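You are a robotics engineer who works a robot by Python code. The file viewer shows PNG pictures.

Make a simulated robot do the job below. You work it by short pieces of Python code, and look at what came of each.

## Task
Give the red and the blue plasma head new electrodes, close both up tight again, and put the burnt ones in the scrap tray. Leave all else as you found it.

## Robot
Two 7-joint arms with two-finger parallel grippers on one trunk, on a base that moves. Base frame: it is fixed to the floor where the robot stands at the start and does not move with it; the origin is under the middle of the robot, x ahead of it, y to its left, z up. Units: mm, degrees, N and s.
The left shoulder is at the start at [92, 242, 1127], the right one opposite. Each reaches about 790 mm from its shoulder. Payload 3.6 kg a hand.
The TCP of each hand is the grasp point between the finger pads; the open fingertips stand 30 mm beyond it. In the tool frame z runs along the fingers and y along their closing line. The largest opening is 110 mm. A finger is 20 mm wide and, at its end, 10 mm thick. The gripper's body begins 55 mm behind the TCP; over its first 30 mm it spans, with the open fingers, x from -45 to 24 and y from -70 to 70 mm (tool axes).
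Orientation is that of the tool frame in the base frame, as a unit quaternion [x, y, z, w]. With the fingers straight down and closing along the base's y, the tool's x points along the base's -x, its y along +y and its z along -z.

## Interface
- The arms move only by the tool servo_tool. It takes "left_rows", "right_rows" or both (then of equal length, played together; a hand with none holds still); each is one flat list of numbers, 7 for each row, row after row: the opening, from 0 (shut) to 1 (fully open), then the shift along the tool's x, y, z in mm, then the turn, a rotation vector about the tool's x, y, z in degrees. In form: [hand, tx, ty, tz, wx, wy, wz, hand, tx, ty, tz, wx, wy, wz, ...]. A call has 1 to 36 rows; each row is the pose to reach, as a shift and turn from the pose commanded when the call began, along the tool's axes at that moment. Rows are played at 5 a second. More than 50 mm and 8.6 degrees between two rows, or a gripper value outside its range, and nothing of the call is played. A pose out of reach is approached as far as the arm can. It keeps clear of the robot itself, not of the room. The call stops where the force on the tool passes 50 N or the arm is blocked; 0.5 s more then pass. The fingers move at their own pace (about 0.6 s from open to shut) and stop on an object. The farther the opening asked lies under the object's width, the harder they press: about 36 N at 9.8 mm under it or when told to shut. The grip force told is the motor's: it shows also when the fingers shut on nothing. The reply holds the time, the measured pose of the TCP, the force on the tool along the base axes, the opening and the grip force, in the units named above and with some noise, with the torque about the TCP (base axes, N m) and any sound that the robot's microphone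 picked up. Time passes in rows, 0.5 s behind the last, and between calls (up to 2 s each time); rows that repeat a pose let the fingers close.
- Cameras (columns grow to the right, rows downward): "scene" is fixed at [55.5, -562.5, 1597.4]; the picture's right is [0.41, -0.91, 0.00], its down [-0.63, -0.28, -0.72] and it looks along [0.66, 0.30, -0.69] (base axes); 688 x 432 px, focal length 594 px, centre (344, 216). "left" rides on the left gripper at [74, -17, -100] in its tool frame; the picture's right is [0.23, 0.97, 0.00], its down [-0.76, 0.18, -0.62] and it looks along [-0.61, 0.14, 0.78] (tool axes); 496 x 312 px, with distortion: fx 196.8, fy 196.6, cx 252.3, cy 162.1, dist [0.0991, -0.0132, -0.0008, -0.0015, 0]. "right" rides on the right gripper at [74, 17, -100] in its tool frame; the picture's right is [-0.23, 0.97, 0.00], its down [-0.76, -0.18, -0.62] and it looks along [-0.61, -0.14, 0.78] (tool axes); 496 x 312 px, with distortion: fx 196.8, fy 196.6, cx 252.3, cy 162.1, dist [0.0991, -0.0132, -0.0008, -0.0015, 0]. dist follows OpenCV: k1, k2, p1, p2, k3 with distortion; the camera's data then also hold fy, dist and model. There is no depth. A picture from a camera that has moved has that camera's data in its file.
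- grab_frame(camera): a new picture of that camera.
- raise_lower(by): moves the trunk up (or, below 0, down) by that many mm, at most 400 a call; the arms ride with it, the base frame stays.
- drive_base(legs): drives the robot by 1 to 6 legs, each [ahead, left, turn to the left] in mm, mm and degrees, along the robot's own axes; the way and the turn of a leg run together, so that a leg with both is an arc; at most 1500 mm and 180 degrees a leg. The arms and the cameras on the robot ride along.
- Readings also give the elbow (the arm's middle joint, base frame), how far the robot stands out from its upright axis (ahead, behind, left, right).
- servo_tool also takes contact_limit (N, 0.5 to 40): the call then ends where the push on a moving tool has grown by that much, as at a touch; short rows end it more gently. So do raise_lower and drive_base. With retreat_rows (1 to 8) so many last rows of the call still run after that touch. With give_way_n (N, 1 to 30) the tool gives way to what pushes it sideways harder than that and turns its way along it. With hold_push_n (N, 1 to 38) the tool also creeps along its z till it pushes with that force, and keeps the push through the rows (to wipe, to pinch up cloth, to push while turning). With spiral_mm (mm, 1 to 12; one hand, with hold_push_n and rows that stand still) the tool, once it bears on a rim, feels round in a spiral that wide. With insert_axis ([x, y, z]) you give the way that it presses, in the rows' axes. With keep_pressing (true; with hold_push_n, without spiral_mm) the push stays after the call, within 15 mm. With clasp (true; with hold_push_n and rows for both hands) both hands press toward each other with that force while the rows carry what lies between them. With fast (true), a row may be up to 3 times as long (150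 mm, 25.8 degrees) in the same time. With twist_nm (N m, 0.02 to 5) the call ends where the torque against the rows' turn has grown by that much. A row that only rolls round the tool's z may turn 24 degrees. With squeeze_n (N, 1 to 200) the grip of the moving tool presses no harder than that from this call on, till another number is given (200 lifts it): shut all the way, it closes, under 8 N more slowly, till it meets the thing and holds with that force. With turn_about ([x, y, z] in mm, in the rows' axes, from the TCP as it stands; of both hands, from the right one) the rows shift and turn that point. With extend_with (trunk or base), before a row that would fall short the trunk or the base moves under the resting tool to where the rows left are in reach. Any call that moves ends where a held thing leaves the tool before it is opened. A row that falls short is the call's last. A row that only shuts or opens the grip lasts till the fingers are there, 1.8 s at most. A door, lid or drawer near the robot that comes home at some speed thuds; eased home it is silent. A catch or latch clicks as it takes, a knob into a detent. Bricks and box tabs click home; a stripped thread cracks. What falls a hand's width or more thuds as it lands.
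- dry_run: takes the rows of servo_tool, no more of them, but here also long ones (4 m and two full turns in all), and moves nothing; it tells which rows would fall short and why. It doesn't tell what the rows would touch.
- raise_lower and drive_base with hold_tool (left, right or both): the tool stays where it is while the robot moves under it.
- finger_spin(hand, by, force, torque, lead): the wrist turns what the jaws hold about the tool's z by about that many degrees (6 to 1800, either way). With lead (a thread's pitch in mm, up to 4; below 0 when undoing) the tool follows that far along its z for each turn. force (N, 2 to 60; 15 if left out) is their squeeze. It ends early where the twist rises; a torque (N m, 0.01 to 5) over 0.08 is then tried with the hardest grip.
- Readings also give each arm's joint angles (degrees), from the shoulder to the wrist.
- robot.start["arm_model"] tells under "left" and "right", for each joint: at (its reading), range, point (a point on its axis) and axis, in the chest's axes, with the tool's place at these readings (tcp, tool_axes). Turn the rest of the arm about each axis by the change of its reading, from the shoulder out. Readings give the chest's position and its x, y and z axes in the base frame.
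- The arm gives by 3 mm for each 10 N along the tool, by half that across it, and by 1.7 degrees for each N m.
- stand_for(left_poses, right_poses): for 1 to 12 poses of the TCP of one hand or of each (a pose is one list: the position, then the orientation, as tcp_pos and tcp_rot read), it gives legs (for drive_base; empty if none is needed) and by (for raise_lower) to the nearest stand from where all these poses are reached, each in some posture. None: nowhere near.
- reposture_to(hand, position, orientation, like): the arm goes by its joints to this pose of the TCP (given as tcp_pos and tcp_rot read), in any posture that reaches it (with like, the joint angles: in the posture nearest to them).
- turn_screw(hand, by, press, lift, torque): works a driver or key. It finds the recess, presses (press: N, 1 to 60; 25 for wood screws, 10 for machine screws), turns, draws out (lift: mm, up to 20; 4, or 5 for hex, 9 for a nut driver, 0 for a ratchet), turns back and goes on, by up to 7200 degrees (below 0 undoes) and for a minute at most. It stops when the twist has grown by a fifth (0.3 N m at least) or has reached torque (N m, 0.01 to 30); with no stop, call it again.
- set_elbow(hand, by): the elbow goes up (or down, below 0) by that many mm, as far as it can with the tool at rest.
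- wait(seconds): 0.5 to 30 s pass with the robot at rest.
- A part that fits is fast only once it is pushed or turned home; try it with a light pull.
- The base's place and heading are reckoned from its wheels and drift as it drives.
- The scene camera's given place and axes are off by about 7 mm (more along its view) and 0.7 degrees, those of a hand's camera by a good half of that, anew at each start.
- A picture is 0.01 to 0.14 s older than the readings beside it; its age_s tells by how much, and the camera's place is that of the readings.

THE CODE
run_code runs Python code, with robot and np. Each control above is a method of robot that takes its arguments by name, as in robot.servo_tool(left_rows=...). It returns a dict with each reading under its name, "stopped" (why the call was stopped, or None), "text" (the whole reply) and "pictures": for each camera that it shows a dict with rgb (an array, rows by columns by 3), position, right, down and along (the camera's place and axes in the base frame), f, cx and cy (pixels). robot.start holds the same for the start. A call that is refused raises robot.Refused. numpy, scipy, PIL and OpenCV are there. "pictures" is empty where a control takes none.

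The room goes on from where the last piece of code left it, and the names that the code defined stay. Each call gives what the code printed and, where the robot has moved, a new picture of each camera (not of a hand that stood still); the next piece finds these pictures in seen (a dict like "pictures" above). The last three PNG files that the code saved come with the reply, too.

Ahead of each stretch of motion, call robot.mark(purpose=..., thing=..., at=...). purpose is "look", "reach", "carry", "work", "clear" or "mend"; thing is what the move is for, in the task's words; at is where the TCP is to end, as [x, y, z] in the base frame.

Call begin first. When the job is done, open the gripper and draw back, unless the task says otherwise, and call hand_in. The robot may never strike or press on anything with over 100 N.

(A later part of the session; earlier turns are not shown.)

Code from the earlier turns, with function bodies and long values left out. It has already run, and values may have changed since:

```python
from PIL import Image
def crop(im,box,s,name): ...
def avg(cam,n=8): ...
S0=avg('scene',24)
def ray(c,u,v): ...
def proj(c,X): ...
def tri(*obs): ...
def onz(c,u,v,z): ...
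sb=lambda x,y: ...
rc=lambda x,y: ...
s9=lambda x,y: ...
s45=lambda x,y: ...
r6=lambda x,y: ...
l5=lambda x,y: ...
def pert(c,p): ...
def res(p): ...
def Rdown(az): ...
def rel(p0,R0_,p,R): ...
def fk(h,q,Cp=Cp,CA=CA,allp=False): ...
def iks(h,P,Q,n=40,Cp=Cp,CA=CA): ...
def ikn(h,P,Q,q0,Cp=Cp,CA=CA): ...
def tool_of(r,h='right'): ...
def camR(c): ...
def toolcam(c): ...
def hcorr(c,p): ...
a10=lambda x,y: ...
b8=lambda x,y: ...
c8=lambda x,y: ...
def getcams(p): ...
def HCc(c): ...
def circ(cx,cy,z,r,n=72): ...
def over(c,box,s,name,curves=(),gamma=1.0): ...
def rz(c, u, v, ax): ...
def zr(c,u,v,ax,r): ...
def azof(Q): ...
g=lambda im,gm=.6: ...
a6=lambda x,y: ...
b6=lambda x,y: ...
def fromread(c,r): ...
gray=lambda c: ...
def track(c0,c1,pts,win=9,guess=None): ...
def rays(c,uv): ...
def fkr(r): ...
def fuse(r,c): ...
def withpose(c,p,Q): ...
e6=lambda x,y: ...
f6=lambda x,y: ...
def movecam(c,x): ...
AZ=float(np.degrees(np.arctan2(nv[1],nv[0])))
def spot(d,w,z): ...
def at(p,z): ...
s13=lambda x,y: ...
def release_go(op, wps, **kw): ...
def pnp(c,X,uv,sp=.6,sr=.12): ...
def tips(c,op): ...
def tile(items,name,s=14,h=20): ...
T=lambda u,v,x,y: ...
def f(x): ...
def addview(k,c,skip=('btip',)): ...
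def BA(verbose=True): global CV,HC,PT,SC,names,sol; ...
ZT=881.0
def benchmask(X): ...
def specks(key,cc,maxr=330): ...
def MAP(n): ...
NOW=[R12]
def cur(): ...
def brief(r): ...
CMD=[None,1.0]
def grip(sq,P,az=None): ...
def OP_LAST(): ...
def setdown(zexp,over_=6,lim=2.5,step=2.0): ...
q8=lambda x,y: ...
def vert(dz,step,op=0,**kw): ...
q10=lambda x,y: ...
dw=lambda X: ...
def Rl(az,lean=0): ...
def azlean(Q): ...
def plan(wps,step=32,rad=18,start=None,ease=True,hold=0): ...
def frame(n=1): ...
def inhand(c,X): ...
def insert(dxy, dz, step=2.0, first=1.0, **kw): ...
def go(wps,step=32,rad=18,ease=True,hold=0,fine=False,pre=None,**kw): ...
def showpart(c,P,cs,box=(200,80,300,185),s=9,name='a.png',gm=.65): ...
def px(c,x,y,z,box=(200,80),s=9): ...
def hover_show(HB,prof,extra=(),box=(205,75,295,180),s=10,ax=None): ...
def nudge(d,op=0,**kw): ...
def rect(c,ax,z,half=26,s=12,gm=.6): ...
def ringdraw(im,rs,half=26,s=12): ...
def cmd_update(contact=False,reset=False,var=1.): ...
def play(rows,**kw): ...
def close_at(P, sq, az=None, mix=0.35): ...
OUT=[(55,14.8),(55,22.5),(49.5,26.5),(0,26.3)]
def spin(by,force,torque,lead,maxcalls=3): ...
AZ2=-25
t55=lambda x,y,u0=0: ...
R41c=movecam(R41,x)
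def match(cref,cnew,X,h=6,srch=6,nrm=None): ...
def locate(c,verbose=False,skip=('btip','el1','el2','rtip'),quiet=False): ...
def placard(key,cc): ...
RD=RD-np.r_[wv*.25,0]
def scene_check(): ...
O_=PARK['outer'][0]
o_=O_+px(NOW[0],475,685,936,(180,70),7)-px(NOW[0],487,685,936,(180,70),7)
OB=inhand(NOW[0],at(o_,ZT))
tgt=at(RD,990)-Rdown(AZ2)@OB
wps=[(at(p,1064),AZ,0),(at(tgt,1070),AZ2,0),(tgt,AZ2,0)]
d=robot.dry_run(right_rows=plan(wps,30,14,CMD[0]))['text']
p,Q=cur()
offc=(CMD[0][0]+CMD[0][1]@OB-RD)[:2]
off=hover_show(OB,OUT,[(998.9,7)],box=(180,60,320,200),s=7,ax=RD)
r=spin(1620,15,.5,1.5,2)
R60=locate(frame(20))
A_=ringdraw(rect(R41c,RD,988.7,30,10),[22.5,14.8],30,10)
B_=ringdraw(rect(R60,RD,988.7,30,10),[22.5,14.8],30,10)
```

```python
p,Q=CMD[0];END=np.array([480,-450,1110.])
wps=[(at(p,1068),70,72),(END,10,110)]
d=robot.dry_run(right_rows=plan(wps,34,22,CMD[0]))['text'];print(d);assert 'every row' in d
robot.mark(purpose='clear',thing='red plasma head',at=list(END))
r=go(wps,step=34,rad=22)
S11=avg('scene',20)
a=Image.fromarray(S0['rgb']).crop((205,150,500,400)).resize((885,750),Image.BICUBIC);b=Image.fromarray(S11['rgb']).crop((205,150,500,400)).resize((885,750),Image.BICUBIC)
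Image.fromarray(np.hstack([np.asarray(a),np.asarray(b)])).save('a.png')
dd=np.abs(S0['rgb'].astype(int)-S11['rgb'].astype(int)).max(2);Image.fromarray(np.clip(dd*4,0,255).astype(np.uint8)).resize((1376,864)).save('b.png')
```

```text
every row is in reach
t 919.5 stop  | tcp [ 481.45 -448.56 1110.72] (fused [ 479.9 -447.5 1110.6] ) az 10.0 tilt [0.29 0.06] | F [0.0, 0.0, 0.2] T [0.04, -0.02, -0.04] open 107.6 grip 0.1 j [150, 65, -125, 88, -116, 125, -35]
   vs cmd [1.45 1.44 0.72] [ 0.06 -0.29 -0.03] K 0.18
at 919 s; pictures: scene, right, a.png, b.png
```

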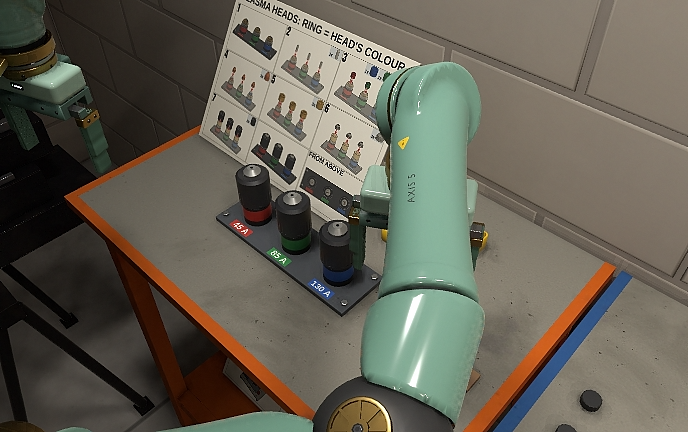

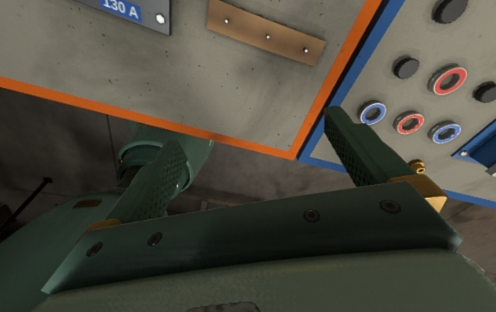

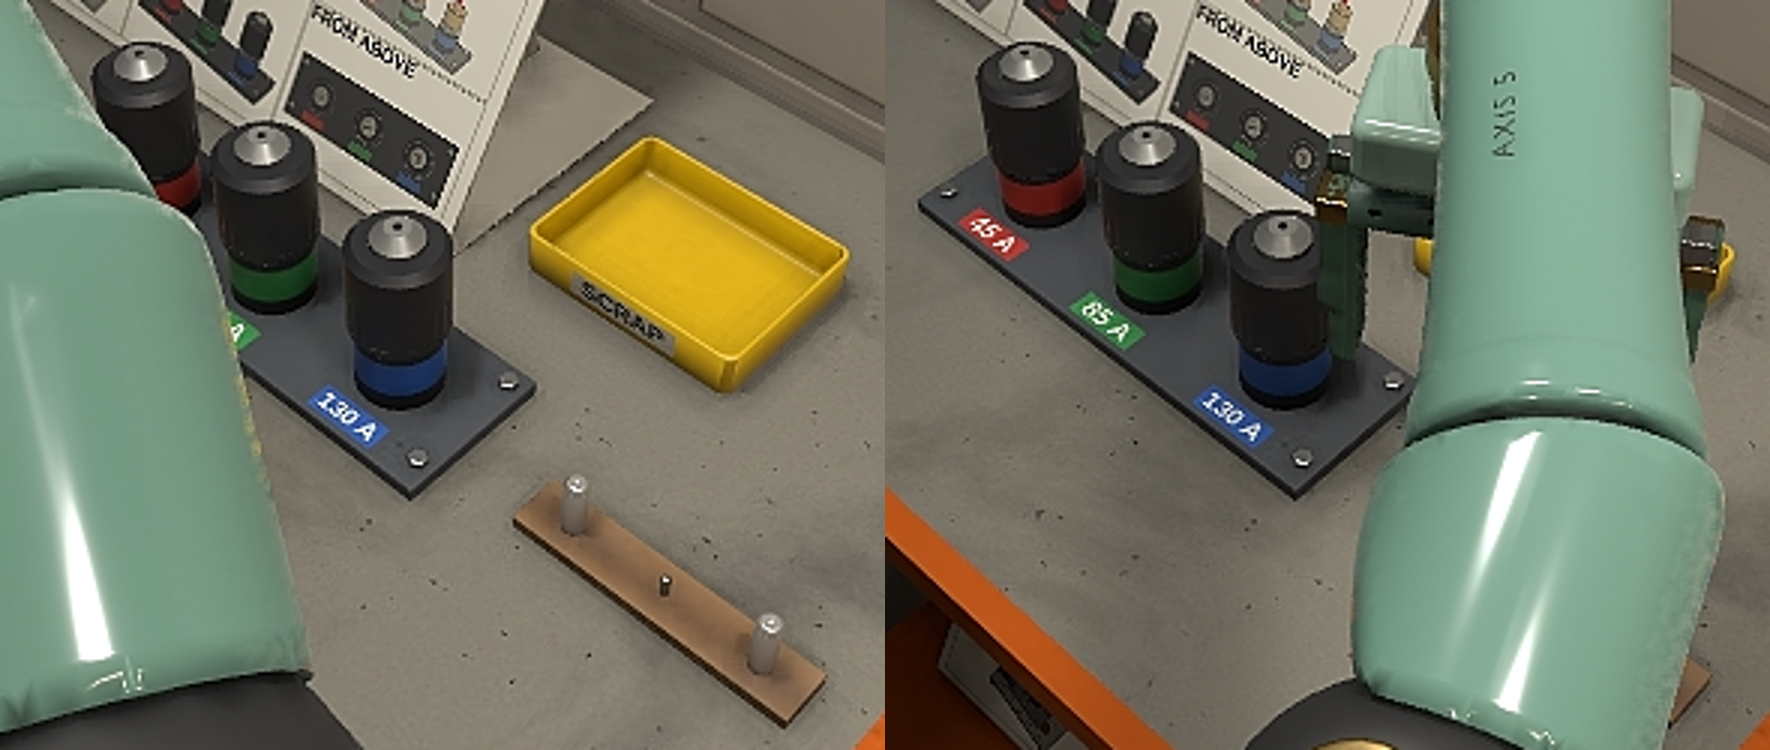

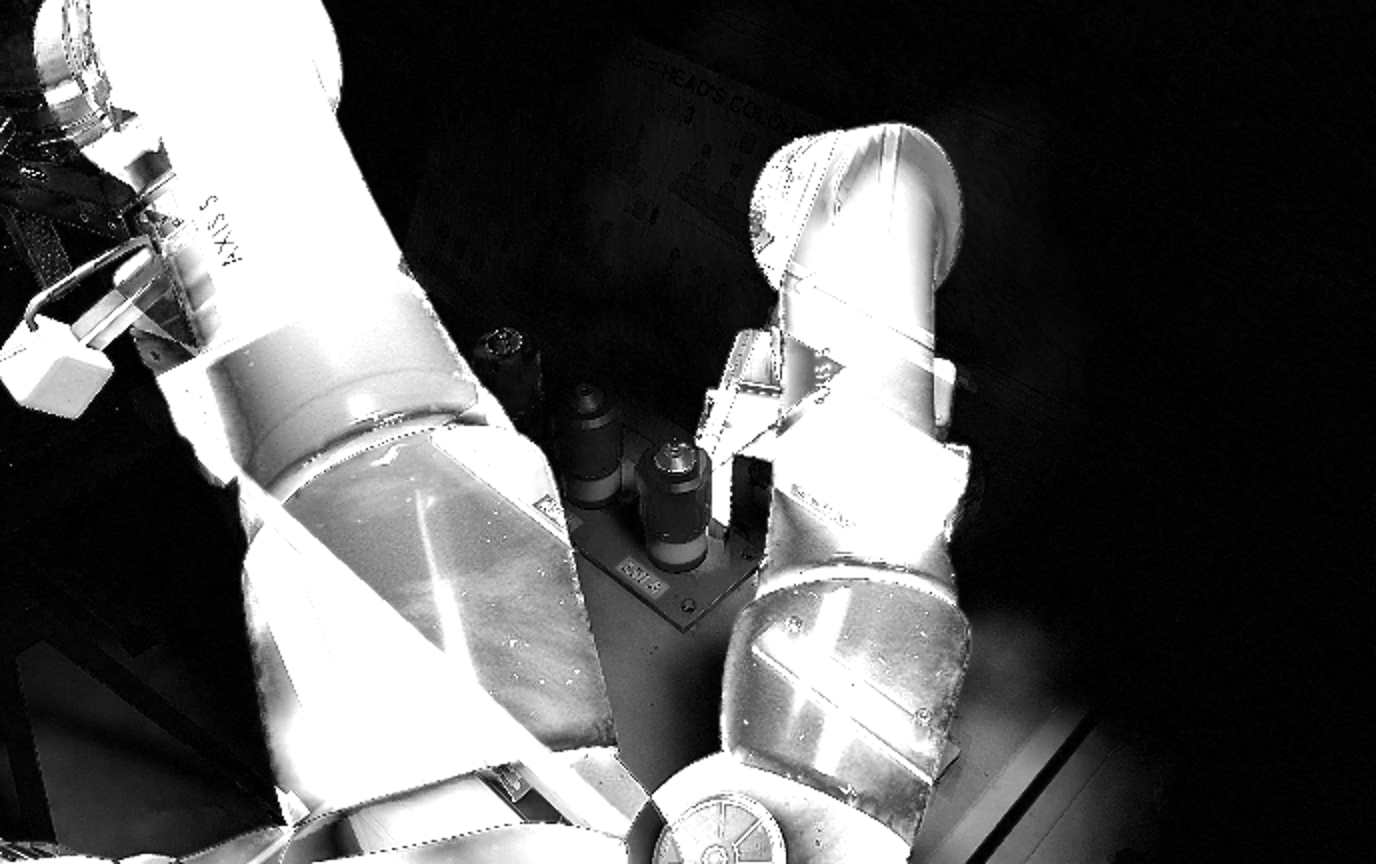

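Request:
hand_in()

```text
Handed in.
```

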